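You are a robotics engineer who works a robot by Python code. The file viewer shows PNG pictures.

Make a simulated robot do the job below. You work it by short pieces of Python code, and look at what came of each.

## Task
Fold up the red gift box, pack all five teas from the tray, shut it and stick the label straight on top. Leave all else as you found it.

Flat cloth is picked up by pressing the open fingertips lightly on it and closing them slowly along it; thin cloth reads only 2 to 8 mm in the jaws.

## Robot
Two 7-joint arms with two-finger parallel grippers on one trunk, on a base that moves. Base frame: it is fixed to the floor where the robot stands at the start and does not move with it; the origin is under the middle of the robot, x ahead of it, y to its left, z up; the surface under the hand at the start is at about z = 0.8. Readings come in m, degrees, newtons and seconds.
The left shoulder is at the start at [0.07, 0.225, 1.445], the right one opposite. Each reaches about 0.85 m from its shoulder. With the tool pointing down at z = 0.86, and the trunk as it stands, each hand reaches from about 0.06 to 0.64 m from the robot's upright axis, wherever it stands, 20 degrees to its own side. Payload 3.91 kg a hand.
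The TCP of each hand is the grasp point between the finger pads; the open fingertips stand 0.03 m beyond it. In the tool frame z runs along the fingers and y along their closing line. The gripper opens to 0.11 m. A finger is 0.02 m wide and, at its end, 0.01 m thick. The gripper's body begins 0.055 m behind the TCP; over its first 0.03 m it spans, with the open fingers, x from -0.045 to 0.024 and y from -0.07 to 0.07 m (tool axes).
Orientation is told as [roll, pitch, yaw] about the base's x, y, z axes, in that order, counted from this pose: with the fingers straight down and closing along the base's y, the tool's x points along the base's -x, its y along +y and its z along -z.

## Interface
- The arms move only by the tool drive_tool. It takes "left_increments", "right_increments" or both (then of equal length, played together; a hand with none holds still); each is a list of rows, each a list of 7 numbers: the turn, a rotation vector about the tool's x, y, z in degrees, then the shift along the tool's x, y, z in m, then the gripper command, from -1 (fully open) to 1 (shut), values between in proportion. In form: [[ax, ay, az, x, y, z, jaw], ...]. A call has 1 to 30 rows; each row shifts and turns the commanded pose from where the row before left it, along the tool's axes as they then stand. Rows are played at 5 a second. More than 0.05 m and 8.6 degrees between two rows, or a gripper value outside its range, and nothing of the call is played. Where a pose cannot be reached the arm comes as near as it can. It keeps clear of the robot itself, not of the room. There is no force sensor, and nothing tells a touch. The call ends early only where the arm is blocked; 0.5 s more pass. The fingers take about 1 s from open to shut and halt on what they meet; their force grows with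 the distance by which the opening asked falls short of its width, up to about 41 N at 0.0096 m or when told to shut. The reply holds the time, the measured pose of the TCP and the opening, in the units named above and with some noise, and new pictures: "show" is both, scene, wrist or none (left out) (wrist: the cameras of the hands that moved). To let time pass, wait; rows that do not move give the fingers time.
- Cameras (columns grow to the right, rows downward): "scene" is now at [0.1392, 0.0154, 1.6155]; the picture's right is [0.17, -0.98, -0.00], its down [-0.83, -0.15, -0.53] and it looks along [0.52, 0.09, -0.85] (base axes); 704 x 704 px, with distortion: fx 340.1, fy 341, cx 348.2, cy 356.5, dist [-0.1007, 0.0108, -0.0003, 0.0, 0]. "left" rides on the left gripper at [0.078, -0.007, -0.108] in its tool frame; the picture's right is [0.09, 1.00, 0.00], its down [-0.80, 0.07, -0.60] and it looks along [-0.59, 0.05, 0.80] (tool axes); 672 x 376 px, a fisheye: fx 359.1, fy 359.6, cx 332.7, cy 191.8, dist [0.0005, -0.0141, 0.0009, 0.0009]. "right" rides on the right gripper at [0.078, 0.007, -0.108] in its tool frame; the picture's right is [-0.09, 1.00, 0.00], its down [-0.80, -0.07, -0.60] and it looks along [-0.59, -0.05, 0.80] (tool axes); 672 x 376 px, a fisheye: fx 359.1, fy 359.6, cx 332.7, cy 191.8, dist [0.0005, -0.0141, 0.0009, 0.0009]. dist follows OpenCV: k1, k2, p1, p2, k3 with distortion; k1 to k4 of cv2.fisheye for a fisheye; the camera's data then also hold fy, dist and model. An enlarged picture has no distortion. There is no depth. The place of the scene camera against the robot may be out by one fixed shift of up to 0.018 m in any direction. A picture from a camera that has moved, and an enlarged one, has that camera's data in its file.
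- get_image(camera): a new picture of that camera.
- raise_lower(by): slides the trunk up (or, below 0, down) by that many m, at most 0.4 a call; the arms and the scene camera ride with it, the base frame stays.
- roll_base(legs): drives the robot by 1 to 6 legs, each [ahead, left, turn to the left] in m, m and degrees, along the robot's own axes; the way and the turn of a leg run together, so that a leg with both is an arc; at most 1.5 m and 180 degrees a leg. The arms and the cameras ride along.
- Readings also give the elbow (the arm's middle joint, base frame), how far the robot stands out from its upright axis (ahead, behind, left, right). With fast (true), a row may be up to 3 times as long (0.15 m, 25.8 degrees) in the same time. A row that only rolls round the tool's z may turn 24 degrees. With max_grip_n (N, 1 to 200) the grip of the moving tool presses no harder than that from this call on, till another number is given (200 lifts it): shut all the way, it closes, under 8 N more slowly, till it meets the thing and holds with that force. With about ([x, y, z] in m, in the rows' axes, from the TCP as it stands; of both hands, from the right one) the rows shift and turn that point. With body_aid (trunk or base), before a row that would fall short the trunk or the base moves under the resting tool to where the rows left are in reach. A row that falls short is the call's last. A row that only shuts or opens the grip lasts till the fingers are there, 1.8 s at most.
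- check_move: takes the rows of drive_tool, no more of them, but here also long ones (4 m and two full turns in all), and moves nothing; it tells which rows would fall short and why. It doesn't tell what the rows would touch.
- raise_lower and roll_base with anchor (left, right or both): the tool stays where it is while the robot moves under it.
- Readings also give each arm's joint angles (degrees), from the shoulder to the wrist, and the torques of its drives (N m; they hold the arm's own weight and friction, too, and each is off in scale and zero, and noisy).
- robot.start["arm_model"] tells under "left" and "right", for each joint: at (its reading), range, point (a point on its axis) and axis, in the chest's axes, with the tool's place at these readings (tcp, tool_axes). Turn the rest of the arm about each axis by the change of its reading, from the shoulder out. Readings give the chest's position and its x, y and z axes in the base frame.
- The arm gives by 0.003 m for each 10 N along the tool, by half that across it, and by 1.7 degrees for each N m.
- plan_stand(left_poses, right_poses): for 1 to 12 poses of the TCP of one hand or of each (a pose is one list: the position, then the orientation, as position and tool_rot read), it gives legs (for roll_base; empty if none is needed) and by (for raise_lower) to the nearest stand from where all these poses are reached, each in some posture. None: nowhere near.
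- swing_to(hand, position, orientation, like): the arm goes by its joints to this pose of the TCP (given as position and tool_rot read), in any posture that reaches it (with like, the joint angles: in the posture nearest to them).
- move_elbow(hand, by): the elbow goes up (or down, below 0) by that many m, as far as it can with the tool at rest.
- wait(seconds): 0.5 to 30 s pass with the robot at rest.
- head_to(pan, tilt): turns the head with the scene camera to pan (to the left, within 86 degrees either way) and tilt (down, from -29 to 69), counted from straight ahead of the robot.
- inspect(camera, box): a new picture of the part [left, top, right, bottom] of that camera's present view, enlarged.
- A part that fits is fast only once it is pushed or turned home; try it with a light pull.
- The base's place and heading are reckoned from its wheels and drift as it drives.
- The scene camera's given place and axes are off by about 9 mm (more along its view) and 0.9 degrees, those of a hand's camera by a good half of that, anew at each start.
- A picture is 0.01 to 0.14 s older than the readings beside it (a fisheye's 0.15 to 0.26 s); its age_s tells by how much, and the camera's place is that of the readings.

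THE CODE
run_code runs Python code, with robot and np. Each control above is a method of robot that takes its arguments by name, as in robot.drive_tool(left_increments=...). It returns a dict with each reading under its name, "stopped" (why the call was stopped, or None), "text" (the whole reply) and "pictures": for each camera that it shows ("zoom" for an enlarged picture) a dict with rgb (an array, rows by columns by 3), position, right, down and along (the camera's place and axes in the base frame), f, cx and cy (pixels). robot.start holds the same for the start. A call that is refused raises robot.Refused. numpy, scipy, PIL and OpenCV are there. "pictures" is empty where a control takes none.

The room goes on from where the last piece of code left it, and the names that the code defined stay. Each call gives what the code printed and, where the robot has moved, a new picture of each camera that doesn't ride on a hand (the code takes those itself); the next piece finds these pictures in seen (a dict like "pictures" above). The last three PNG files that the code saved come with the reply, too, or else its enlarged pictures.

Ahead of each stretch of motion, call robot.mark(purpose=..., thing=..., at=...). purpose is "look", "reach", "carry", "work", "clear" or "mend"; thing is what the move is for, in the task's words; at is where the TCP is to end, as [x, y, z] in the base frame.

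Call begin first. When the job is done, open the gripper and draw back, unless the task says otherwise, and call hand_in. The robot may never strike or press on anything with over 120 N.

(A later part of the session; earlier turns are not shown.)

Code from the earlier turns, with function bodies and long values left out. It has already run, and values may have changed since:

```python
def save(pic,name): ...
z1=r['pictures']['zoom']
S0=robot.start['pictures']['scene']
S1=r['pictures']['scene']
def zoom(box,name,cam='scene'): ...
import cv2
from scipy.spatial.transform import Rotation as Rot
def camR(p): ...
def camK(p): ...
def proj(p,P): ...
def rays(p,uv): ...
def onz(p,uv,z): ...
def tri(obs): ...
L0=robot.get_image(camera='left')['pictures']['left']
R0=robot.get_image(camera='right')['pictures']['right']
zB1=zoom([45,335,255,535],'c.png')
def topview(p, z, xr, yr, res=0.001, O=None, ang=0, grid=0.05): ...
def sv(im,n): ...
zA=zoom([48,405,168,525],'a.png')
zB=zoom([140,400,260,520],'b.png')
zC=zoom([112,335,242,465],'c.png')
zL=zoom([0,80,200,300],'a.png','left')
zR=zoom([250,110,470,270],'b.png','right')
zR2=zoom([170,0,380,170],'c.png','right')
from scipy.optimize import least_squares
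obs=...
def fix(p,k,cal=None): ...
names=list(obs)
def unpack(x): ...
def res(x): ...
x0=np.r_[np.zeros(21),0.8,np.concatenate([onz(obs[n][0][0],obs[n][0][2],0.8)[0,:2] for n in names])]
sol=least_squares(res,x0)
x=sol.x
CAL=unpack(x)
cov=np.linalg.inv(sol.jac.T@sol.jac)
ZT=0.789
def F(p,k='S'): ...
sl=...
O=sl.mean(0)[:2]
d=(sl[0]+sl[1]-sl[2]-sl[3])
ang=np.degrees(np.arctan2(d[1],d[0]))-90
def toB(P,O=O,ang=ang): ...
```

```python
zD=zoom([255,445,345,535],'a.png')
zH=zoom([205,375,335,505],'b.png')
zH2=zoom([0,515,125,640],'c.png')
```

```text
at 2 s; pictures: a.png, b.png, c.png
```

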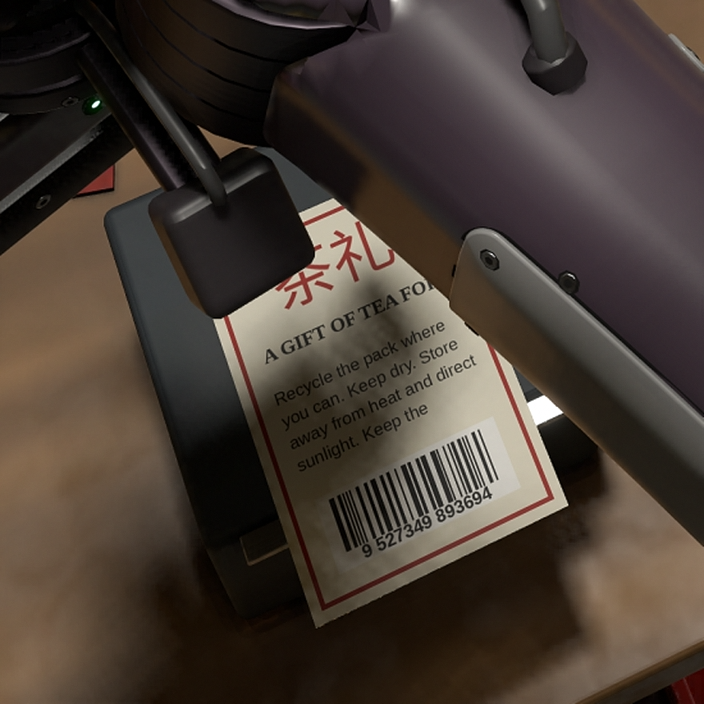

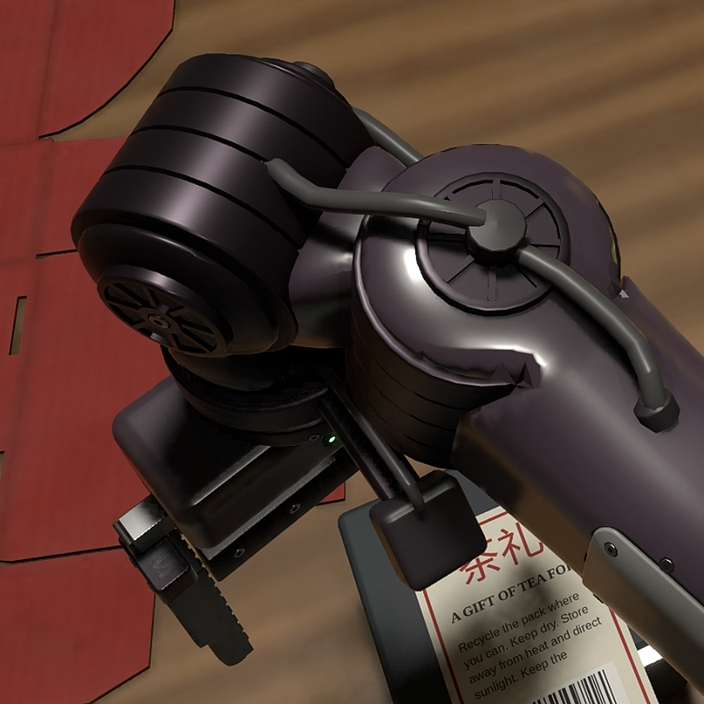

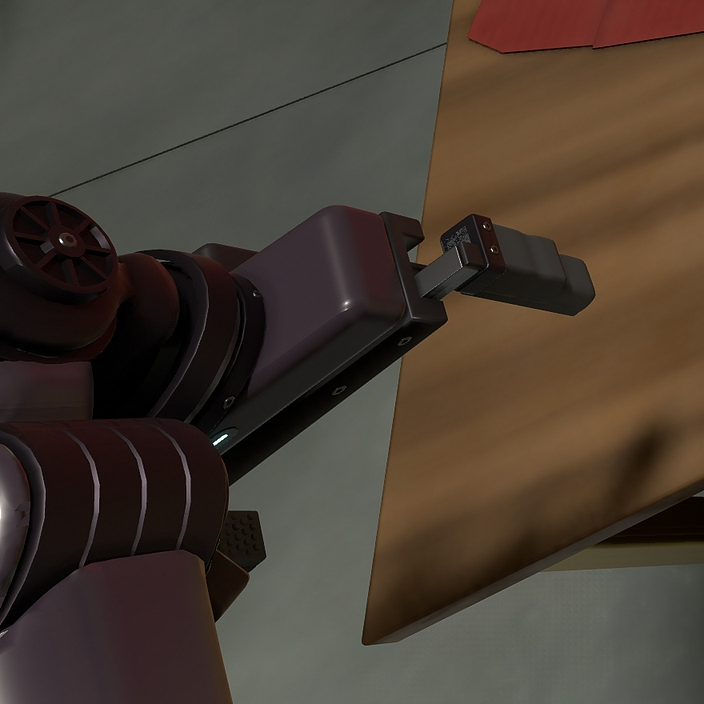

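```python
ZTAB=0.786
zT1=zoom([40,560,240,680],'a.png')
zT2=zoom([330,330,530,530],'b.png')
sv(topview(F(S1),ZTAB,(-0.1,0.75),(-1.4,0.1),0.0015,(0.499,0.382),-19.5,grid=0.1),'c.png')
```

```text
at 2 s; pictures: a.png, b.png, c.png
```

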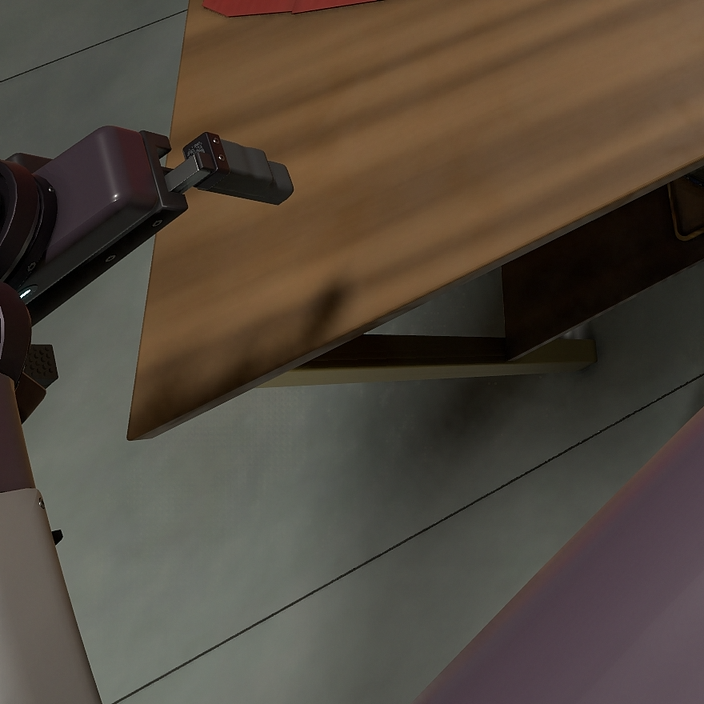

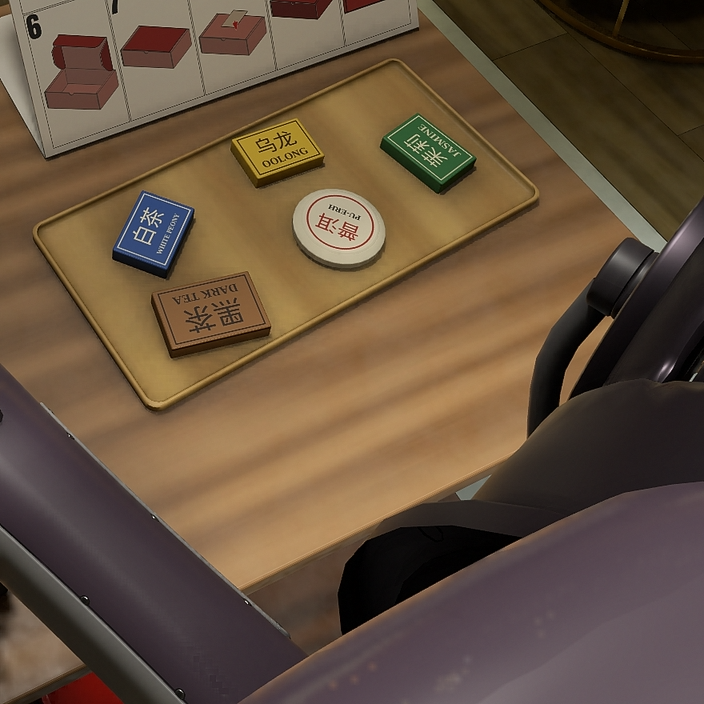

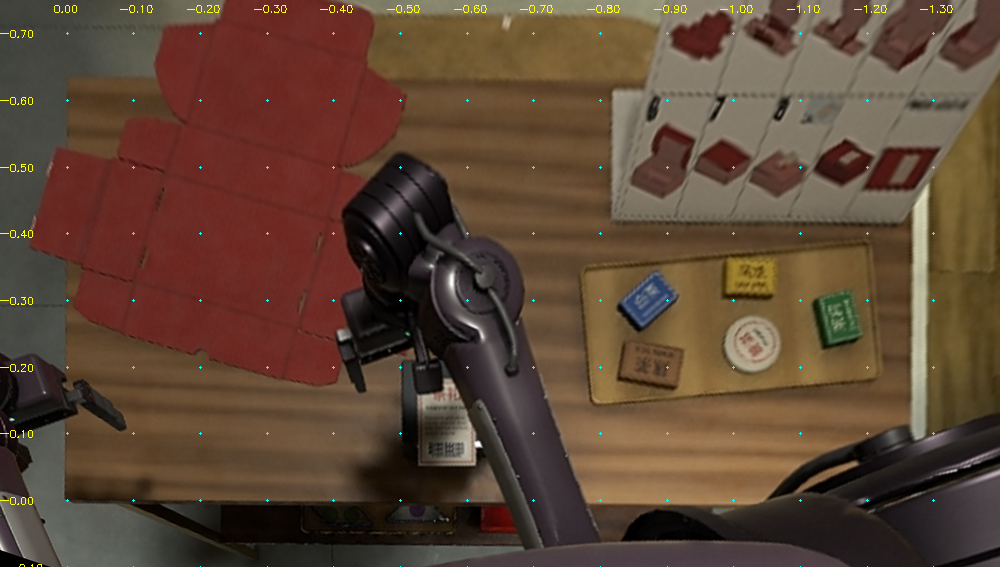

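```python
e=onz(F(zT1),[(129,437),(703,158),(187,10)],ZTAB); e2=onz(F(zT2),[(240,589),(500,463)],ZTAB); e3=onz(F(zA),[(209,72)],ZTAB)
print(e,e2,e3)
print('near edge ang',np.degrees(np.arctan2(*(e[0]-e2[1])[[1,0]]))-90,'left edge',np.degrees(np.arctan2(*(e3[0]-e[0])[[1,0]])))
# label corners
for a,b in [((zR2,'R',(467,473)),(S0,'S',(447,423))),]:
    print(tri([(F(a[0],a[1]),a[2]),(F(b[0],b[1]),b[2])]))
print('disp corner',tri([(F(zR2,'R'),(520,560)),(F(zD),(105,213))]),tri([(F(zR2,'R'),(520,560)),(F(z1),(499,601))]))
print('label corner',tri([(F(zR2,'R'),(467,473)),(F(z1),(513,638))]))
AM=robot.start['arm_model']
def fk(h,q,full=False):
    m=AM[h]; R=np.eye(3); t=np.zeros(3); pts=[]
    for i in range(7):
        ax=np.array(m['axis'][i]); ax=ax/np.linalg.norm(ax); p=np.array(m['point'][i])
        pts.append(R@p+t)
        Ri=Rot.from_rotvec(ax*np.radians(q[i]-m['at'][i])).as_matrix()
        t=t+R@(p-Ri@p); R=R@Ri
    P=R@np.array(m['tcp'])+t; Rt=R@np.array(m['tool_axes']).T
    return (P,Rt,np.array(pts)) if full else (P,Rt)
R0T=np.diag([-1.,1,-1])
def rpy2R(rpy): return Rot.from_euler('xyz',rpy,degrees=True).as_matrix()@R0T
def R2rpy(R): return Rot.from_matrix(R@R0T).as_euler('xyz',degrees=True)
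for h in ('left','right'):
    P,Rt,pts=fk(h,np.zeros(7),True); print(h,P,Rt,pts)
print(robot.plan_stand.__doc__, [m for m in dir(robot) if not m.startswith('_')])
```

```text
[[0.5009 0.3826 0.786 ]
 [0.3685 0.0243 0.786 ]
 [0.7728 0.2859 0.786 ]] [[ 0.2325 -0.3529  0.786 ]
 [ 0.1518 -0.5714  0.786 ]] [[1.0936 0.1698 0.786 ]]
near edge ang -20.10018468424552 left edge -19.75561067847017
(array([ 0.4915, -0.1724,  0.7906]), [np.float64(5.0696617176191125e-05), np.float64(5.069661717628178e-05)])
disp corner (array([ 0.4908, -0.1529,  0.8608]), [np.float64(0.0008645827127064111), np.float64(0.0008645827127065903)]) (array([ 0.4859, -0.1515,  0.8674]), [np.float64(0.0006250564515892273), np.float64(0.0006250564515890882)])
label corner (array([ 0.4598, -0.1647,  0.8602]), [np.float64(0.0006460649237977881), np.float64(0.0006460649237977038)])
left [ 0.0683  0.2247 -0.8495] [[-1.      0.0001  0.003 ]
 [ 0.0001  1.      0.0004]
 [-0.003   0.0004 -1.    ]] [[ 0.0656  0.1544  0.0005]
 [ 0.0656  0.2244  0.0005]
 [ 0.0659  0.2245 -0.0896]
 [ 0.0866  0.2246 -0.2995]
 [ 0.0675  0.2246 -0.5846]
 [ 0.0677  0.2246 -0.6595]
 [ 0.0678  0.2246 -0.7145]]
right [ 0.0684 -0.2253 -0.8496] [[-1.     -0.0001  0.0031]
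 [-0.0001  1.      0.0005]
 [-0.0031  0.0005 -1.    ]] [[ 0.0656 -0.1556  0.0003]
 [ 0.0656 -0.2256  0.0003]
 [ 0.0659 -0.2256 -0.0897]
 [ 0.0866 -0.2255 -0.2996]
 [ 0.0674 -0.2253 -0.5846]
 [ 0.0677 -0.2253 -0.6596]
 [ 0.068  -0.2253 -0.7146]]
None ['Refused', 'start']
at 2 s; pictures: none, as the robot has not moved
```

```python
from scipy.spatial.transform import Slerp
def Rz(a): return Rot.from_euler('z',a,degrees=True).as_matrix()
def Rv(v,a): v=np.array(v,float); return Rot.from_rotvec(v/np.linalg.norm(v)*np.radians(a)).as_matrix()
def U(v): v=np.array(v,float); return v/np.linalg.norm(v)
def Rzy(z,y):
    z=U(z); y=np.array(y,float); y=U(y-z*(y@z)); return np.array([np.cross(y,z),y,z]).T
def Rzx(z,x):
    z=U(z); x=np.array(x,float); x=U(x-z*(x@z)); return np.array([x,np.cross(z,x),z]).T
class Fr:
    def __init__(s,o,ang=None,R=None): s.o=np.array(o,float); s.R=Rz(ang) if R is None else R; s.ang=np.degrees(np.arctan2(s.R[1,0],s.R[0,0]))
    def p(s,P): return np.array(P,float)@s.R.T+s.o
    def inv(s,P): return (np.array(P,float)-s.o)@s.R
    def pose(s,P,R): return s.p(P),s.R@R
    def ipose(s,P,R): return s.inv(P),s.R.T@R
    def sub(s,o,ang): return Fr(s.p(o),R=s.R@Rz(ang))
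    def __repr__(s): return 'Fr(%s,%.2f)'%(np.round(s.o,4),s.ang)
TB=Fr([0.501,0.3826,ZTAB],-19.9)
B0=Fr([O[0],O[1],ZTAB],ang)
print(TB.inv(B0.o),B0.ang-TB.ang,TB.inv([0.0029,0.0003,0]))
def jac(h,q):
    m=AM[h]; R=np.eye(3); t=np.zeros(3); pts=[];axs=[]
    for i in range(7):
        ax=U(m['axis'][i]); p=np.array(m['point'][i]); pts.append(R@p+t); axs.append(R@ax)
        Ri=cv2.Rodrigues(ax*np.radians(q[i]-m['at'][i]))[0]; t=t+R@(p-Ri@p); R=R@Ri
    P=R@np.array(m['tcp'])+t; Rt=R@np.array(m['tool_axes']).T; pts=np.array(pts); axs=np.array(axs)
    return P,Rt,pts,np.r_[np.cross(axs,P-pts).T,axs.T]
def ik(h,P,R,q0,it=60,mg=3):
    rg=np.array(AM[h]['range']); lo,hi=rg[:,0]+mg,rg[:,1]-mg; q=np.array(q0,float); mid=(lo+hi)/2
    for k in range(it):
        p,Rt,pts,J=jac(h,q); e=np.r_[P-p,0.3*Rot.from_matrix(R@Rt.T).as_rotvec()]; J=J*np.r_[1,1,1,.3,.3,.3][:,None]
        if np.linalg.norm(e)<2e-4 and k>3: break
        w=np.ones(7)
        for _ in range(3):
            Jw=J*w; dq=np.degrees(w*(Jw.T@np.linalg.solve(Jw@Jw.T+1e-4*np.eye(6),e)))
            bad=((q+dq>hi)&(q>=hi-1e-6))|((q+dq<lo)&(q<=lo+1e-6))
            if not bad.any(): break
            w[bad]=0
        dq*=min(1,15/np.abs(dq).max()); q=np.clip(q+dq,lo,hi)
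    return q,np.linalg.norm(e),pts
def rows_between(P0,R0,P1,R1,j):
    return list(np.degrees(Rot.from_matrix(R0.T@R1).as_rotvec()))+list(R0.T@(P1-P0))+[float(j)]
def jaw(w): return float(np.clip(1-2*w/0.11,-1,1))
def fork_back(th,psi,r=0.181,b=0.178):
    rr=np.array([np.cos(np.radians(th)),0,np.sin(np.radians(th))]); d=np.array([0,-1,0])*np.cos(np.radians(psi))+rr*np.sin(np.radians(psi))
    return np.array([0.084,b,0.0015])+r*rr, Rzx(d,-rr)
def fork_front(th,psi,r=0.052,b=0.19):
    rr=np.array([-np.cos(np.radians(th)),0,np.sin(np.radians(th))]); d=np.array([0,-1,0])*np.cos(np.radians(psi))-rr*np.sin(np.radians(psi))
    return np.array([-0.084,b,0.0015])+r*rr, Rzx(d,rr)
def tiltR(t,yaw=0,roll=0):  # fingers down, leaning so they point t deg toward direction yaw
    return Rz(yaw)@Rv([0,1,0],-t)@Rz(roll)@R0T
def tip(Ptip,R): return np.array(Ptip,float)-0.03*R[:,2],R
BT=TB.sub([0.095,-0.135,0],0)
QL=robot.start['left_joint angles']; QR=robot.start['right_joint angles']
def teststand(st,hd,dz,seqs,pr=True):
    C=Fr(TB.p([st[0],st[1],0])*[1,1,0]+[0,0,1.4452+dz],TB.ang+hd)
    for name,h,seq in seqs:
        q=np.array(QL if h=='left' else QR,float); out=[]
        for P,R in seq:
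            q,e,pts=ik(h,*C.ipose(P,R),q); out.append('%s e=%.3f elb=%s'%(np.round(q).astype(int),e,np.round(TB.inv(C.p(pts[3])),2)))
        print(name,*out,sep='\n   ')
seqs=[('drag','right',[B0.pose(*tip([-0.02,-0.05,0.003],tiltR(35))),BT.pose(*tip([-0.02,-0.05,0.003],tiltR(30))),BT.pose(*tip([-0.02,-0.05,0.003],tiltR(0)))]),
('back','left',[BT.pose(*fork_back(t,p)) for t,p in [(0,25),(40,10),(80,-20),(110,-30)]]),
('front','left',[BT.pose(*fork_front(t,p)) for t,p in [(0,25),(40,35),(80,50),(110,60)]]),
('side','left',[BT.pose(*tip(p,tiltR(t,-90))) for p,t in [([0,0.27,-0.03],45),([0,0.12,0.15],45),([0,0.07,0.07],20),([0,0.11,0.02],0)]])]
teststand((-0.31,0.10),-25,-0.25,seqs)
```

```text
[ 0.3701 -0.2473  0.    ] -15.554893723104765 [-0.3382 -0.529  -0.786 ]
drag
   [ 44   0 -23  48 -15 -54  27] e=0.000 elb=[-0.14 -0.22  0.21]
   [ -7   3  -7 115 -44 -75  28] e=0.000 elb=[-0.36 -0.14  0.11]
   [  10  -14   -3   96  -36 -112   15] e=0.000 elb=[-0.25 -0.1   0.13]
back
   [ 55 -10 127  46 -52 -87  -1] e=0.000 elb=[0.04 0.14 0.23]
   [  75  -14  144   65  -59 -112  -36] e=0.051 elb=[0.07 0.1  0.32]
   [  77  -20  144   73  -81 -112  -49] e=0.190 elb=[0.06 0.08 0.33]
   [  78  -20  144   92  -81 -112 -101] e=0.205 elb=[0.06 0.08 0.33]
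front
   [ -23  -20  -11  141   81 -112  -41] e=0.261 elb=[-0.28  0.22  0.14]
   [ -24  -20   -5  141   81 -112   -5] e=0.165 elb=[-0.28  0.22  0.14]
   [-28 -20 -17 138  81 -96  32] e=0.024 elb=[-0.3   0.23  0.15]
   [ -20  -20   -6  126   36 -112   86] e=0.023 elb=[-0.27  0.21  0.14]
side
   [  -8  -20   18  114   77 -112 -162] e=0.043 elb=[-0.21  0.2   0.13]
   [  -5  -20  -10  133   48 -112 -102] e=0.013 elb=[-0.2   0.18  0.13]
   [   7   -3  -29  114   40 -109  -72] e=0.000 elb=[-0.12  0.23  0.11]
   [   5   -3  -24  107   -2 -112  -39] e=0.007 elb=[-0.12  0.24  0.11]
at 2 s; pictures: none, as the robot has not moved
```

```python
def bjac(h,Q):
    m=AM[h]; N=len(Q); R=np.tile(np.eye(3),(N,1,1)); t=np.zeros((N,3)); pts=[];axs=[]
    for i in range(7):
        ax=U(m['axis'][i]); p=np.array(m['point'][i]); pts.append(R@p+t); axs.append(R@ax)
        a=np.radians(Q[:,i]-m['at'][i])[:,None,None]; K=np.array([[0,-ax[2],ax[1]],[ax[2],0,-ax[0]],[-ax[1],ax[0],0]])
        Ri=np.eye(3)+np.sin(a)*K+(1-np.cos(a))*(K@K); t=t+np.einsum('nij,nj->ni',R,p-Ri@p); R=R@Ri
    P=R@np.array(m['tcp'])+t; Rt=R@np.array(m['tool_axes']).T; pts=np.stack(pts,1); axs=np.stack(axs,1)
    return P,Rt,pts,np.concatenate([np.cross(axs,P[:,None]-pts),0.3*axs],2).transpose(0,2,1)
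rng=np.random.default_rng(0)
def bik(h,P,R,Q=None,N=120,it=40,mg=1):
    rg=np.array(AM[h]['range']); lo,hi=rg[:,0]+mg,rg[:,1]-mg
    if Q is None:
        Q=rng.uniform([-50,-10,-90,20,-70,-100,-160],[90,90,90,130,70,100,160],(N,7))
    Q=Q.copy()
    for k in range(it):
        p,Rt,pts,J=bjac(h,Q); e=np.c_[P-p,0.3*Rot.from_matrix(R@Rt.transpose(0,2,1)).as_rotvec()]
        w=np.ones_like(Q)
        for _ in range(2):
            Jw=J*w[:,None]; dq=np.degrees(np.einsum('nji,nj->ni',Jw,np.linalg.solve(Jw@Jw.transpose(0,2,1)+1e-4*np.eye(6),e[...,None])[...,0]))
            w=w*~(((dq>0)&(Q>=hi-1e-6))|((dq<0)&(Q<=lo+1e-6)))
        dq*=np.minimum(1,20/(np.abs(dq).max(1)+1e-9))[:,None]; Q=np.clip(Q+dq,lo,hi)
    p,Rt,pts,J=bjac(h,Q); e=np.linalg.norm(np.c_[P-p,0.3*Rot.from_matrix(R@Rt.transpose(0,2,1)).as_rotvec()],axis=1)
    marg=np.minimum(Q-rg[:,0],rg[:,1]-Q).min(1)
    return Q,e,marg,pts
def chestF(st,hd,dz): return Fr(TB.p([st[0],st[1],0])*[1,1,0]+[0,0,1.4452+dz],TB.ang+hd)
def teststand(st,hd,dz,seqs):
    C=chestF(st,hd,dz)
    for name,h,seq in seqs:
        out=[]
        for P,R in seq:
            Q,e,mg,pts=bik(h,*C.ipose(P,R)); ok=e<0.001
            if not ok.any(): out.append('none %.3f'%e.min()); continue
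            i=np.argmax(np.where(ok,mg,-1)); out.append('%s m=%.0f n=%d elb=%s'%(np.round(Q[i]).astype(int),mg[i],ok.sum(),np.round(TB.inv(C.p(pts[i,3])),2)))
        print(name,*out,sep='\n   ')
teststand((-0.31,0.10),-25,-0.25,seqs)
print('------')
teststand((-0.25,0.28),-50,-0.25,seqs)
```

```text
drag
   [ 67  10 -75  41 -40 -27  89] m=33 n=93 elb=[-0.11 -0.28  0.3 ]
   [ 46  48 -70 114 -53 -44 103] m=30 n=81 elb=[-0.29 -0.39  0.26]
   [  89   24 -111   91  -69   -1  131] m=15 n=73 elb=[-0.14 -0.35  0.4 ]
back
   [ 20  32 -31  56 -17  40 118] m=54 n=105 elb=[0.01 0.37 0.17]
   [ 22  48 -37  75 -16  48  93] m=67 n=66 elb=[0.02 0.43 0.22]
   [ 14  60 -19 107 -47  23  57] m=37 n=69 elb=[0.   0.48 0.26]
   [-11  28  13 133 -71 -15  25] m=11 n=90 elb=[-0.12  0.42  0.15]
front
   [-18  51 -69 108  43  28 112] m=36 n=64 elb=[-0.11  0.5   0.21]
   [  38   56 -131  128   66  -14  151] m=16 n=40 elb=[0.04 0.45 0.26]
   [ -32   17    2  137  -66  -44 -165] m=7 n=41 elb=[-0.24  0.41  0.16]
   [  35   61  -58  123  -62   -3 -104] m=21 n=59 elb=[0.04 0.46 0.29]
side
   [-29  54   3 115 -52  -1  25] m=29 n=72 elb=[-0.11  0.53  0.25]
   [ 24  53 -25 130 -69 -13  71] m=14 n=70 elb=[0.03 0.45 0.25]
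   [  99   33 -114  113  -50   -4  103] m=31 n=72 elb=[0.14 0.3  0.45]
   [  97   20 -117  102  -65    2  106] m=19 n=65 elb=[0.14 0.23 0.44]
------
drag
   none 0.061
   [ 75  36 -99  89 -42 -11  86] m=42 n=86 elb=[-0.34 -0.21  0.34]
   [  91    4 -119   59  -65   16   98] m=19 n=80 elb=[-0.19 -0.15  0.41]
back
   [ -5  30 -11  78   1  24 119] m=53 n=66 elb=[0.08 0.47 0.15]
   [  8  64 -49  94  32  25 113] m=50 n=79 elb=[0.19 0.52 0.27]
   [-11  29  18 122 -61  -8  53] m=22 n=87 elb=[0.06 0.49 0.15]
   [-20 -19  19 141 -70 -49   0] m=3 n=87 elb=[-0.15  0.38  0.13]
front
   [-28  20 -57 100  47  24  96] m=37 n=66 elb=[-0.05  0.53  0.15]
   [-21  27 -68 120  59 -12 122] m=24 n=59 elb=[-0.    0.52  0.15]
   [-32  17 -35 136  20 -58 151] m=8 n=94 elb=[-0.07  0.53  0.15]
   [ 12  48 -35 125 -65 -27 -89] m=19 n=84 elb=[0.17 0.46 0.21]
side
   [-39  -1  23 126 -64 -33   7] m=18 n=86 elb=[-0.15  0.51  0.16]
   [ 22  44 -24 133 -72 -39  91] m=11 n=86 elb=[0.18 0.43 0.21]
   [ 104   29 -119  108  -49   -7  127] m=28 n=87 elb=[0.23 0.26 0.47]
   [  97   19 -117   95  -65    4  125] m=19 n=64 elb=[0.21 0.21 0.43]
at 2 s; pictures: none, as the robot has not moved
```

```python
ST={}; CMD={}; JAW={'left':0.11,'right':0.11}
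def upd(r):
    for k,v in r.items():
        if k not in('pictures','text'): ST[k]=v
    return r
def meas(h): return np.array(ST[h+'_position'],float),rpy2R(ST[h+'_tool_rot'])
def sync(*hs):
    for h in hs or ('left','right'): CMD[h]=meas(h)
upd(robot.start); sync()
def chestNow(): return Fr(ST['chest position'],R=np.array(ST['chest axes']).T)
def longrows(P0,R0,poses):
    out=[]
    for P,R in poses: out.append(rows_between(P0,R0,P,R,-1)); P0,R0=P,R
    return out
def emul(st,hd,dz,h,seq):
    C=chestF(st,hd,dz); Cn=chestNow(); poses=[Cn.pose(*C.ipose(P,R)) for P,R in seq]
    r=robot.check_move(**{h+'_increments':longrows(*CMD[h],poses)}); return r
st,hd,dz=(-0.31,0.10),-25,-0.25
r=emul(st,hd,dz,'right',[B0.pose(*tip([-0.02,-0.05,0.06],tiltR(35)))]+seqs[0][2]); print(r)
pre=BT.pose(fork_back(0,25)[0]+[-0.03,0.08,0.02],fork_back(0,25)[1])
r=emul(st,hd,dz,'left',[pre]+seqs[1][2]); print(r['text'])
```

```text
{'stopped': None, 'text': "right hand would fall short: row 4 (row 4: the arm would meet the robot's body; short by 0.009 m and 18.0 degrees; another posture of the arm reaches the last pose; with body_aid the robot looks for a place from which the rows are in reach)", 'right hand would fall short': "row 4 (row 4: the arm would meet the robot's body; short by 0.009 m and 18.0 degrees; another posture of the arm reaches the last pose; with body_aid the robot looks for a place from which the rows are in reach)", 'pictures': {}}
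left hand would fall short: row 1, 2, 3, 4, 5 (row 1: the arm would meet the robot's body; short by 0.088 m and 74.0 degrees; another posture of the arm reaches the last pose; with body_aid the robot looks for a place from which the rows are in reach)
at 2 s; pictures: scene
```

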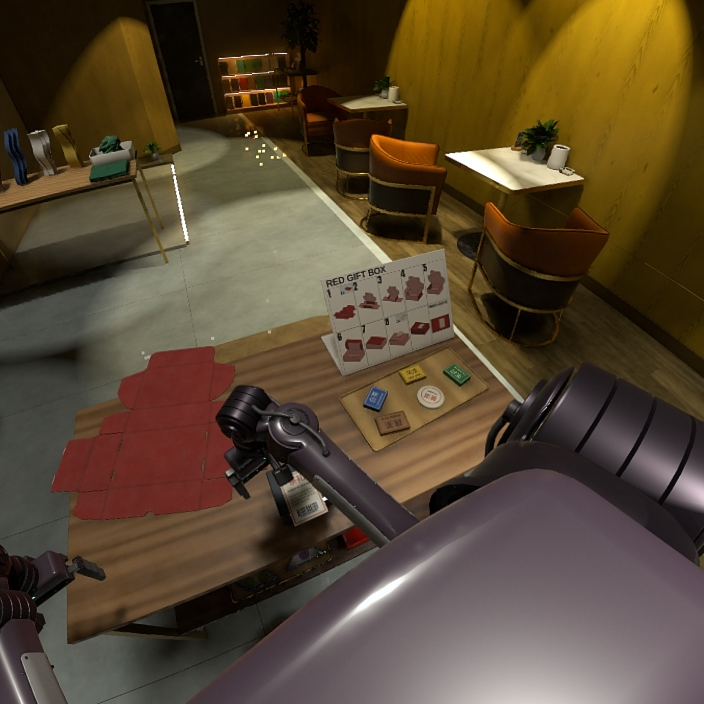

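```python
def short(r): 
    t=r['text']; return t[:230]
for st,hd,dz in [((-0.31,0.10),-25,-0.25),((-0.30,0.16),-35,-0.22),((-0.28,0.22),-45,-0.2),((-0.33,0.12),-35,-0.25)]:
    print(st,hd,dz)
    C=chestF(st,hd,dz)
    P,R=BT.pose(*fork_back(0,25))
    v1=(C.p([0.55,0.33,-0.30]),C.R@tiltR(60))
    v2=(C.p([0.60,0.30,-0.33]),C.R@Rzx([1,-0.3,-0.3],[0,1,0]) )
    print(' camera dir',C.R.T@R[:,0],'tool',C.R.T@R[:,2],C.inv(P))
    v2=(C.p([0.60,0.30,-0.33]),C.R@Rzx([1,-0.3,-0.3],[0,-1,0]) )
    r=emul(st,hd,dz,'left',[v1,v2,pre]+seqs[1][2]); print(' L',short(r))
    r=emul(st,hd,dz,'right',[B0.pose(*tip([-0.02,-0.05,0.06],tiltR(35)))]+seqs[0][2]); print(' R',short(r))
```

```text
(-0.31, 0.1) -25 -0.25
 camera dir [-0.6428 -0.766   0.    ] tool [ 0.766  -0.6428  0.    ] [ 0.6313  0.2315 -0.4077]
 L every row is in reach
 R right hand would fall short: row 4 (row 4: the arm would meet the robot's body; short by 0.009 m and 18.0 degrees; another posture of the arm reaches the last pose; with body_aid the robot looks for a place from which the rows are
(-0.3, 0.16) -35 -0.22
 camera dir [-0.5   -0.866  0.   ] tool [ 0.866 -0.5    0.   ] [ 0.6077  0.2827 -0.4377]
 L every row is in reach
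 R right hand would fall short: row 2 (row 2: the arm is stretched; short by 0.025 m and 0.0 degrees; another posture of the arm reaches the last pose; with body_aid the robot looks for a place from which the rows are in reach)
(-0.28, 0.22) -45 -0.2
 camera dir [-0.342  -0.9397  0.    ] tool [ 0.9397 -0.342   0.    ] [ 0.5777  0.3274 -0.4577]
 L every row is in reach
 R right hand would fall short: row 1, 2, 3 (row 1: joint 4 at its end (1 is at the shoulder); short by 0.053 m and 5.0 degrees; another posture of the arm reaches the last pose; with body_aid the robot looks for a place from which t
(-0.33, 0.12) -35 -0.25
 camera dir [-0.5   -0.866  0.   ] tool [ 0.866 -0.5    0.   ] [ 0.6094  0.3327 -0.4077]
 L every row is in reach
 R right hand would fall short: row 2, 4 (row 2: the arm is stretched; short by 0.048 m and 0.0 degrees; another posture of the arm reaches the last pose; with body_aid the robot looks for a place from which the rows are in reach)
at 2 s; pictures: scene
```

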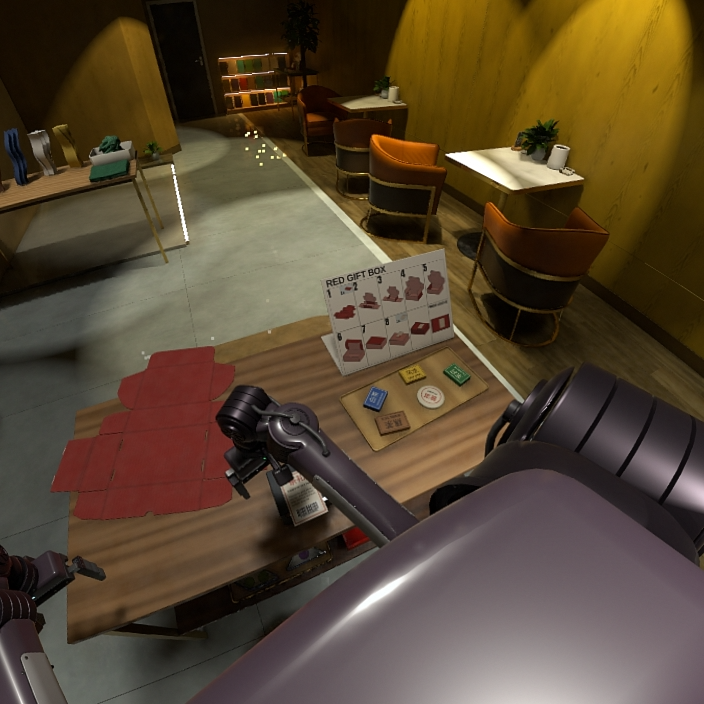

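```python
zf=zoom([85,110,245,300],'a.png','left'); zg=zoom([425,120,585,300],'b.png','left')
P,R=meas('left')
def toolview(p,P,R,x=0.01,res=0.00025):
    zs=np.arange(0.045,-0.075,-res); ys=np.arange(-0.1,0.1,res); Z,Y=np.meshgrid(zs,ys,indexing='ij')
    W=np.stack([np.full_like(Z,x),Y,Z],-1).reshape(-1,3)@R.T+P
    uv=proj(p,W).reshape(Z.shape+(2,)).astype(np.float32); im=cv2.remap(p['rgb'],uv[...,0],uv[...,1],cv2.INTER_CUBIC)
    im=(255*(im/255.)**0.55).astype(np.uint8)
    for z in np.arange(-0.07,0.041,0.01):
        for y in np.arange(-0.09,0.091,0.01): cv2.circle(im,(int(round((y+0.1)/res)),int(round((0.045-z)/res))),2 if abs(z)<1e-6 or abs(y)<1e-6 else 1,(0,255,255),-1)
    return im
sv(np.vstack([toolview(F(L0,'L'),P,R),toolview(F(R0,'R'),*meas('right'))]),'c.png')
```

```text
at 2 s; pictures: a.png, b.png, c.png
```

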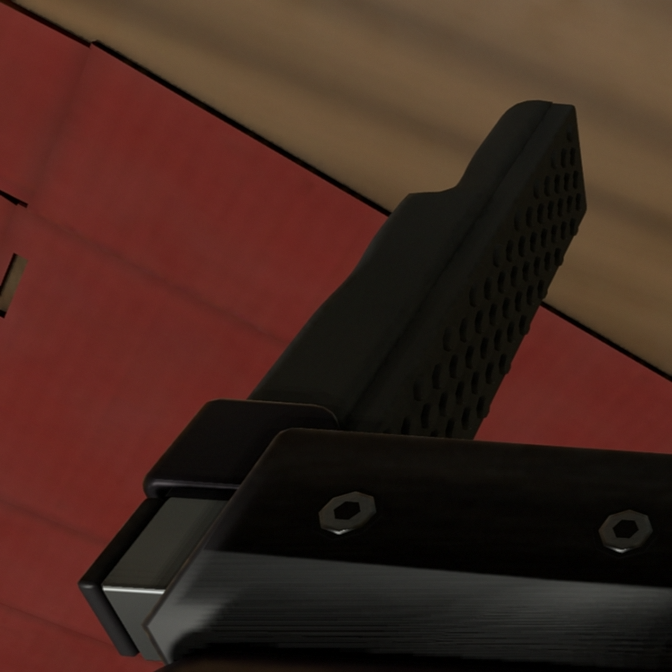

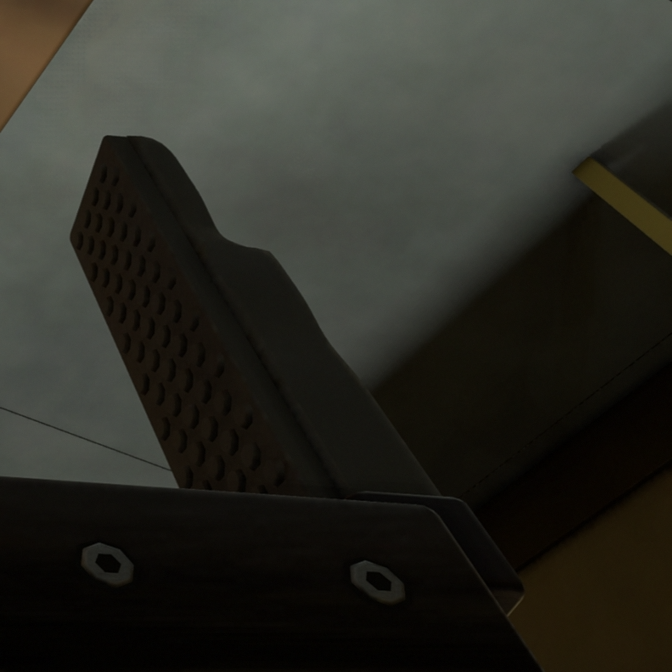

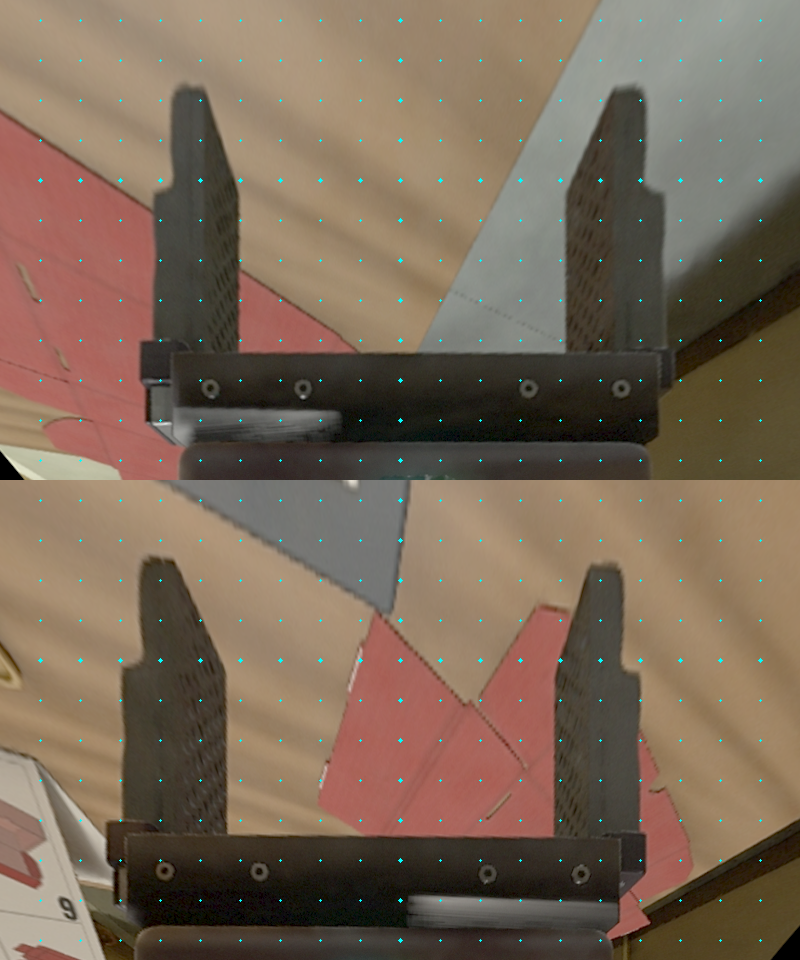

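```python
PL,RL=meas('left'); PR,RR=meas('right')
fing=[(zf,'L',(575,106),1,-1),(zf,'L',(587,210),-1,-1),(zg,'L',(105,136),1,1),(zg,'L',(71,239),-1,1),
      (zR,'R',(588,148),1,1),(zR,'R',(576,262),-1,1),(zR2,'R',(168,548),1,-1),(zR2,'R',(203,643),-1,-1)]
HP0={'L':(PL,RL),'R':(PR,RR)}
def res2(x):
    out=list(res(x[:-2])); cal=unpack(x); wx,x0=x[-2:]
    for p,k,uv,sx,sy in fing:
        P,R=HP0[k]; out+=list((proj(fix(p,k,cal),P+R@[x0+sx*wx,sy*0.055,0.03])[0]-uv)/3)
    return np.array(out+[(wx-0.01)/0.001,x0/0.001])
sol2=least_squares(res2,np.r_[x,0.01,0]); x2=sol2.x; cov=np.linalg.inv(sol2.jac.T@sol2.jac)
print(unpack(x2),x2[21],np.sqrt(cov[21,21]),x2[-2:],sol2.cost); print(np.round(res2(x2)[-39:],1))
```

```text
{'S': array([-0.0014, -0.006 , -0.0095, -0.0034,  0.0029, -0.0003,  0.0006,  0.0042, -0.003 ]), 'L': array([ 0.0012, -0.0099, -0.0033, -0.0028, -0.0015, -0.0072]), 'R': array([-0.0013, -0.0008, -0.0036,  0.0044, -0.0017, -0.0015])} 0.7984982774751641 0.0016494024485224916 [ 0.0096 -0.0008] 22.110635578565088
[-0.1 -0.6 -1.  -0.7  0.6 -0.   0.1  0.6 -0.4  0.2 -1.9 -0.6 -0.9 -0.5 -2.4 -0.2 -0.2 -0.7  1.5 -0.6 -0.5 -0.3 -0.1 -0.2  0.4  0.4 -0.2 -0.2  0.
  0.4 -0.  -0.  -1.1  0.2  0.2 -0.3  0.7 -0.4 -0.8]
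at 2 s; pictures: none, as the robot has not moved
```

```python
CAL=unpack(x2); ZT=x2[21]; ZTAB=ZT-0.0025
sl=np.array([onz(F(zA),(456,231),ZT)[0],onz(F(zA),(404,381),ZT)[0],onz(F(zB),(406,204),ZT)[0],onz(F(zB),(383,366),ZT)[0]])
O=sl.mean(0)[:2]; d=(sl[0]+sl[1]-sl[2]-sl[3]); ang=np.degrees(np.arctan2(d[1],d[0]))-90
B0=Fr([O[0],O[1],ZTAB],ang); print(B0,B0.inv(sl))
for n,z,pts in [('A',zA,[(31,494),(162,218),(201,483),(320,188),(370,457),(470,167),(317,619),(204,625),(161,607),(335,183),(363,99),(509,57),(523,53),(44,455)]),
                ('C',zC,[(199,188),(566,148),(70,238),(44,314),(538,344),(669,172),(663,241),(258,104),(545,74),(208,186),(560,148)]),
                ('B',zB,[(356,620),(381,446),(425,133),(540,550),(479,588)])]:
    for q in pts: print(n,q,B0.inv(onz(F(z),q,ZT))[0,:2])
e=onz(F(zT1),[(129,437),(703,158),(187,10)],ZTAB); e2=onz(F(zT2),[(240,589),(500,463)],ZTAB); e3=onz(F(zA),[(209,72)],ZTAB)
a1=np.degrees(np.arctan2(*(e[0]-e2[1])[[1,0]]))-90; a2=np.degrees(np.arctan2(*(e3[0]-e[0])[[1,0]])); print(e[0],a1,a2)
TB=Fr(e[0],(a1+a2)/2); print(TB,TB.inv(B0.o),B0.ang-TB.ang,TB.inv([0.0029,0.0003,0]))
print('disp',TB.inv(tri([(F(zR2,'R'),(520,560)),(F(zD),(105,213))])[0]),TB.inv(tri([(F(zR2,'R'),(467,473)),(F(z1),(513,638))])[0]))
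```

```text
Fr([0.7523 0.026  0.796 ],-35.38) [[ 0.0433  0.119   0.0025]
 [-0.0433  0.1197  0.0025]
 [ 0.0434 -0.1193  0.0025]
 [-0.0434 -0.1194  0.0025]]
A (31, 494) [-0.0758  0.2863]
A (162, 218) [0.0771 0.2864]
A (201, 483) [-0.0831  0.2039]
A (320, 188) [0.0835 0.2047]
A (370, 457) [-0.0824  0.1239]
A (470, 167) [0.0847 0.1234]
A (317, 619) [-0.1596  0.1227]
A (204, 625) [-0.1541  0.1752]
A (161, 607) [-0.1424  0.1989]
A (335, 183) [0.0856 0.1973]
A (363, 99) [0.1426 0.2007]
A (509, 57) [0.1605 0.1225]
A (523, 53) [0.1623 0.1149]
A (44, 455) [-0.0559  0.2891]
C (199, 188) [0.3201 0.1145]
C (566, 148) [ 0.3197 -0.116 ]
C (70, 238) [0.2893 0.1843]
C (44, 314) [0.2299 0.182 ]
C (538, 344) [ 0.1621 -0.1164]
C (669, 172) [ 0.2882 -0.1847]
C (663, 241) [ 0.2305 -0.1848]
C (258, 104) [0.3917 0.0939]
C (545, 74) [ 0.3915 -0.0945]
C (208, 186) [0.321  0.1092]
C (560, 148) [ 0.3203 -0.1121]
B (356, 620) [-0.1602 -0.1234]
B (381, 446) [-0.0831 -0.1237]
B (425, 133) [ 0.0845 -0.1239]
B (540, 550) [-0.1422 -0.2002]
B (479, 588) [-0.1547 -0.1749]
[0.4938 0.3772 0.796 ] -20.041753254930015 -19.800406041438283
Fr([0.4938 0.3772 0.796 ],-19.92) [ 0.3628 -0.2421  0.    ] -15.460393331472893 [-0.3331 -0.5216 -0.796 ]
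disp [ 0.1698 -0.4968  0.0735] [ 0.1453 -0.5179  0.0732]
at 2 s; pictures: none, as the robot has not moved
```

```python
DA=0.0825; SB=0.127; EB=0.1232; HF=0.0775; HB=0.0785; LD=0.159; LB=0.1155; HO=0.077; SW=0.008; HI=0.0745; ZM=0.00125
def T_hinge(pt,ax,a):
    R=Rv(ax,a) if a else np.eye(3); pt=np.array(pt,float); T=np.eye(4); T[:3,:3]=R; T[:3,3]=pt-R@pt; return T
def boxT(A):
    g=lambda k:A.get(k,0); T={'base':np.eye(4)}
    T['front']=T_hinge([-DA,0,ZM],[0,1,0],g('front')); T['back']=T_hinge([DA,0,ZM],[0,-1,0],g('back'))
    T['lid']=T['back']@T_hinge([DA+HB,0,ZM],[0,-1,0],g('lid')); T['tuck']=T['lid']@T_hinge([DA+HB+LD,0,ZM],[0,-1,0],g('tuck'))
    for n,s in (('L',1),('R',-1)):
        T['ef'+n]=T['front']@T_hinge([0,s*EB,ZM],[s,0,0],g('ef'+n)); T['eb'+n]=T['back']@T_hinge([0,s*EB,ZM],[s,0,0],g('eb'+n))
        T['d'+n]=T['lid']@T_hinge([0,s*LB,ZM],[s,0,0],g('d'+n)); T['o'+n]=T_hinge([0,s*SB,ZM],[s,0,0],g('o'+n))
        T['s'+n]=T['o'+n]@T_hinge([0,s*(SB+HO),ZM],[s,0,0],g('s'+n)); T['i'+n]=T['s'+n]@T_hinge([0,s*(SB+HO+SW),ZM],[s,0,0],g('i'+n))
    return T
POLY={'base':[(-DA,-SB),(DA,-SB),(DA,SB),(-DA,SB)],'front':[(-DA,-EB),(-DA-HF,-EB),(-DA-HF,EB),(-DA,EB)],'back':[(DA,-EB),(DA+HB,-EB),(DA+HB,EB),(DA,EB)],
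 'lid':[(0.161,-LB),(0.32,-LB),(0.32,LB),(0.161,LB)],'tuck':[(0.32,-0.111),(0.375,-0.11),(0.387,-0.105),(0.3917,-0.094),(0.3917,0.094),(0.387,0.105),(0.375,0.11),(0.32,0.111)]}
for n,s in (('L',1),('R',-1)):
    POLY['ef'+n]=[(-0.0855,s*EB),(-0.0855,s*0.1995),(-0.1423,s*0.1995),(-0.1544,s*0.175),(-0.158,s*EB)]
    POLY['eb'+n]=[(0.0855,s*EB),(0.0855,s*0.1995),(0.1423,s*0.1995),(0.1544,s*0.175),(0.158,s*EB)]
    POLY['d'+n]=[(0.162,s*LB),(0.166,s*0.131),(0.178,s*0.147),(0.2,s*0.165),(0.230,s*0.184),(0.289,s*0.184),(0.313,s*LB)]
    POLY['o'+n]=[(-0.0833,s*SB),(0.0833,s*SB),(0.0833,s*0.204),(-0.0833,s*0.204)]
    POLY['s'+n]=[(-0.079,s*0.204),(0.079,s*0.204),(0.079,s*0.212),(-0.079,s*0.212)]
    POLY['i'+n]=[(-0.079,s*0.212),(0.079,s*0.212),(0.0765,s*0.2865),(-0.0765,s*0.2865)]
def pp(T,ab,z=ZM): ab=np.atleast_2d(ab); return np.c_[ab,np.full(len(ab),z)]@T[:3,:3].T+T[:3,3]
def overlay(p,B,A,name=None,hands=None,col=(0,255,255),only=None):
    im=p['rgb'].copy(); T=boxT(A)
    for k,pl in POLY.items():
        if only and k not in only: continue
        W=B.p(pp(T[k],pl)); W=np.vstack([np.linspace(W[i],W[(i+1)%len(W)],8) for i in range(len(W))])
        if ((W-p['position'])@p['along']).min()<0.01: continue
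        cv2.polylines(im,[np.clip(np.round(proj(p,W)*8),-1e6,1e6).astype(np.int32)],True,col,1,cv2.LINE_AA,3)
    if name: sv(im,name)
    return im
def boxpts(x,y,z,s=0.005):
    g=[np.linspace(a,b,max(2,int(np.ceil((b-a)/s))+1)) for a,b in (sorted(x),sorted(y),sorted(z))]
    G=np.stack(np.meshgrid(*g,indexing='ij'),-1); m=np.ones(G.shape[:3],bool); m[1:-1,1:-1,1:-1]=False; return G[m]
def handpts(w,h='left'):
    f=np.vstack([np.vstack([boxpts((-.01,.01),(s*w/2,s*(w/2+.010)),(0.002,0.03),.004),boxpts((-.01,.01),(s*w/2,s*(w/2+.015)),(-0.04,0.002),.004),boxpts((-.014,.014),(s*w/2,s*(w/2+.018)),(-0.055,-0.04))]) for s in (1,-1)])
    body=boxpts((-.045,.024),(-.07,.07),(-.115,-.055),.008)
    th=np.linspace(0,2*np.pi,24,endpoint=False); wr=np.array([[0.045*np.cos(t),0.045*np.sin(t),z] for t in th for z in np.arange(-0.235,-0.11,0.012)])
    yc=-0.007 if h=='left' else 0.007
    cam=np.vstack([boxpts((0.063,0.108),(yc-.018,yc+.018),(-0.143,-0.098),.008),boxpts((0.03,0.08),(yc-.006,yc+.006),(-0.14,-0.12),.008)])
    return {'fing':f,'body':body,'wrist':wr,'cam':cam}
def polydist(Q,pl):
    pl=np.array(pl); q=Q[:,:2]; d=np.full(len(q),9.); sg=[]
    for i in range(len(pl)):
        a,b=pl[i],pl[(i+1)%len(pl)]; t=np.clip((q-a)@(b-a)/((b-a)@(b-a)),0,1); d=np.minimum(d,np.linalg.norm(q-a-t[:,None]*(b-a),axis=1)); sg.append((b-a)[0]*(q-a)[:,1]-(b-a)[1]*(q-a)[:,0])
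    sg=np.array(sg); ins=(sg>=0).all(0)|(sg<=0).all(0); d[ins]=0
    return np.hypot(d,Q[:,2]-ZM)
def clear(P,R,w,A,B,h='left',thr=0.012):
    # P,R in the box frame
    T=boxT(A); out={}
    for part,pts in handpts(w,h).items():
        W=pts@R.T+P
        for k,pl in POLY.items():
            d=polydist((W-T[k][:3,3])@T[k][:3,:3],pl).min()
            if d<thr: out[part+':'+k]=round(float(d)*1000,1)
        Wt=TB.inv(B.p(W)); dd=np.linalg.norm(np.maximum(np.maximum([0,-1.24,-0.03]-Wt,Wt-[0.625,0,0]),0),axis=1).min()
        if dd<thr: out[part+':table']=round(float(dd)*1000,1)
    return out
def hh(PL,RL,wl,PR,RR,wr):
    from scipy.spatial import cKDTree
    a=np.vstack(list(handpts(wl,'left').values()))@RL.T+PL; b=np.vstack(list(handpts(wr,'right').values()))@RR.T+PR
    return cKDTree(a).query(b)[0].min()
def K(P,R,w=None,v=0.2,rnd=0.0): return dict(P=np.array(P,float),R=R,w=w,v=v,rnd=rnd)
def plan(h,keys,start=None,w0=None,wrate=38.):
    # keys -> list of (P,R,w), one per row; corners with rnd>0 are rounded
    P0,R0=start or CMD[h]; w=JAW[h] if w0 is None else w0
    Ps=[P0];Rs=[R0];Ws=[w];Ts=[0.];rn=[0]
    for k in keys:
        w=w if k['w'] is None else k['w']; a=np.degrees(Rot.from_matrix(Rs[-1].T@k['R']).magnitude())
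        dt=max(np.linalg.norm(k['P']-Ps[-1])/k['v'],a/wrate,k.get('t',0),1e-3)
        Ps.append(k['P']);Rs.append(k['R']);Ws.append(w);Ts.append(Ts[-1]+dt);rn.append(k['rnd'])
    Ps=np.array(Ps);Ts=np.array(Ts); n=max(1,int(np.ceil(Ts[-1]/0.2-1e-6))); sl=Slerp(Ts,Rot.from_matrix(np.array(Rs)))
    def pos(t): return np.array([np.interp(t,Ts,Ps[:,i]) for i in range(3)])
    out=[]
    for t in np.linspace(0,Ts[-1],n+1)[1:]:
        p=pos(t)
        for i in range(1,len(Ts)-1):
            if rn[i]>0:
                d0=min(rn[i]/max(np.linalg.norm(Ps[i]-Ps[i-1]),1e-6),0.5)*(Ts[i]-Ts[i-1]); d1=min(rn[i]/max(np.linalg.norm(Ps[i+1]-Ps[i]),1e-6),0.5)*(Ts[i+1]-Ts[i])
                if Ts[i]-d0<t<Ts[i]+d1:
                    s=(t-Ts[i]+d0)/(d0+d1); p=(1-s)**2*pos(Ts[i]-d0)+2*s*(1-s)*Ps[i]+s*s*pos(Ts[i]+d1)
        out.append((p,sl([min(t,Ts[-1])])[0].as_matrix(),float(np.interp(t,Ts,Ws))))
    return out
def torows(h,pl,start=None):
    P0,R0=start or CMD[h]; rows=[]
    for P,R,w in pl: rows.append([float(v) for v in rows_between(P0,R0,P,R,jaw(w))]); P0,R0=P,R
    return rows
def chk(**pls):
    # coarse check of up to 30 rows
    a={}; n=max(len(p) for p in pls.values()); idx=np.unique(np.round(np.linspace(0,n-1,min(n,30))).astype(int))
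    for h,pl in pls.items(): a[h+'_increments']=torows(h,[pl[min(i,len(pl)-1)] for i in idx])
    return robot.check_move(**a)['text']
def play(show=None,quiet=False,extra={},**pls):
    n=max(len(p) for p in pls.values()); pls={h:list(p)+[p[-1]]*(n-len(p)) for h,p in pls.items()}
    nch=int(np.ceil(n/30)); cuts=np.round(np.linspace(0,n,nch+1)).astype(int)
    for a,b in zip(cuts[:-1],cuts[1:]):
        kw={h+'_increments':torows(h,p[a:b]) for h,p in pls.items()}; kw.update(extra)
        if show and b==n: kw['show']=show
        r=upd(robot.drive_tool(**kw))
        for h,p in pls.items(): CMD[h]=p[b-1][:2]; JAW[h]=p[b-1][2]
        if r['stopped']:
            print('STOPPED',r['stopped']); print(r['text']); sync(*pls); return r
    if not quiet:
        for h in pls: rep(h)
    return r
def rep(h):
    P,R=meas(h); print(h,'err mm',np.round((P-CMD[h][0])*1000,1),'deg',np.round(np.degrees(Rot.from_matrix(R@CMD[h][1].T).as_rotvec()),1),'w',ST[h+'_gripper_width'],'q',ST[h+'_joint angles'],'tq',ST[h+'_joint torques'],'elb',np.round(TB.inv(ST[h+'_elbow']),3))
overlay(F(zB1),B0,{},'a.png')
def fork_back(th,psi,r=0.177,b=0.176):
    rr=np.array([np.cos(np.radians(th)),0,np.sin(np.radians(th))]); d=np.array([0,-1,0])*np.cos(np.radians(psi))+rr*np.sin(np.radians(psi))
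    return np.array([DA,b,ZM])+r*rr, Rzx(d,-rr)
BT=TB.sub([0.093,-0.132,0],0)
for t,p in [(0,25),(20,18),(40,10),(60,-5),(80,-20),(110,-30),(125,-30)]:
    print(t,clear(*fork_back(t,p),0.008,{'back':t},BT),clear(*tip([-0.02,-0.05,0.0025],tiltR(25)),0.1,{'back':t},BT,'right',0.02))
```

```text
0 {'fing:dL': 4.0} {'fing:base': 0.4, 'fing:oR': 17.0, 'fing:table': 0.0}
20 {'fing:dL': 4.0} {'fing:base': 0.4, 'fing:oR': 17.0, 'fing:table': 0.0}
40 {'fing:dL': 4.0} {'fing:base': 0.4, 'fing:oR': 17.0, 'fing:table': 0.0}
60 {'fing:dL': 4.0} {'fing:base': 0.4, 'fing:oR': 17.0, 'fing:table': 0.0}
80 {'fing:dL': 4.0} {'fing:base': 0.4, 'fing:oR': 17.0, 'fing:table': 0.0}
110 {'fing:dL': 4.0} {'fing:base': 0.4, 'fing:oR': 17.0, 'fing:table': 0.0}
125 {'fing:dL': 4.0} {'fing:base': 0.4, 'fing:oR': 17.0, 'fing:table': 0.0, 'body:lid': 13.8, 'body:dR': 13.8, 'wrist:lid': 7.1, 'wrist:tuck': 0.7}
at 2 s; pictures: a.png
```

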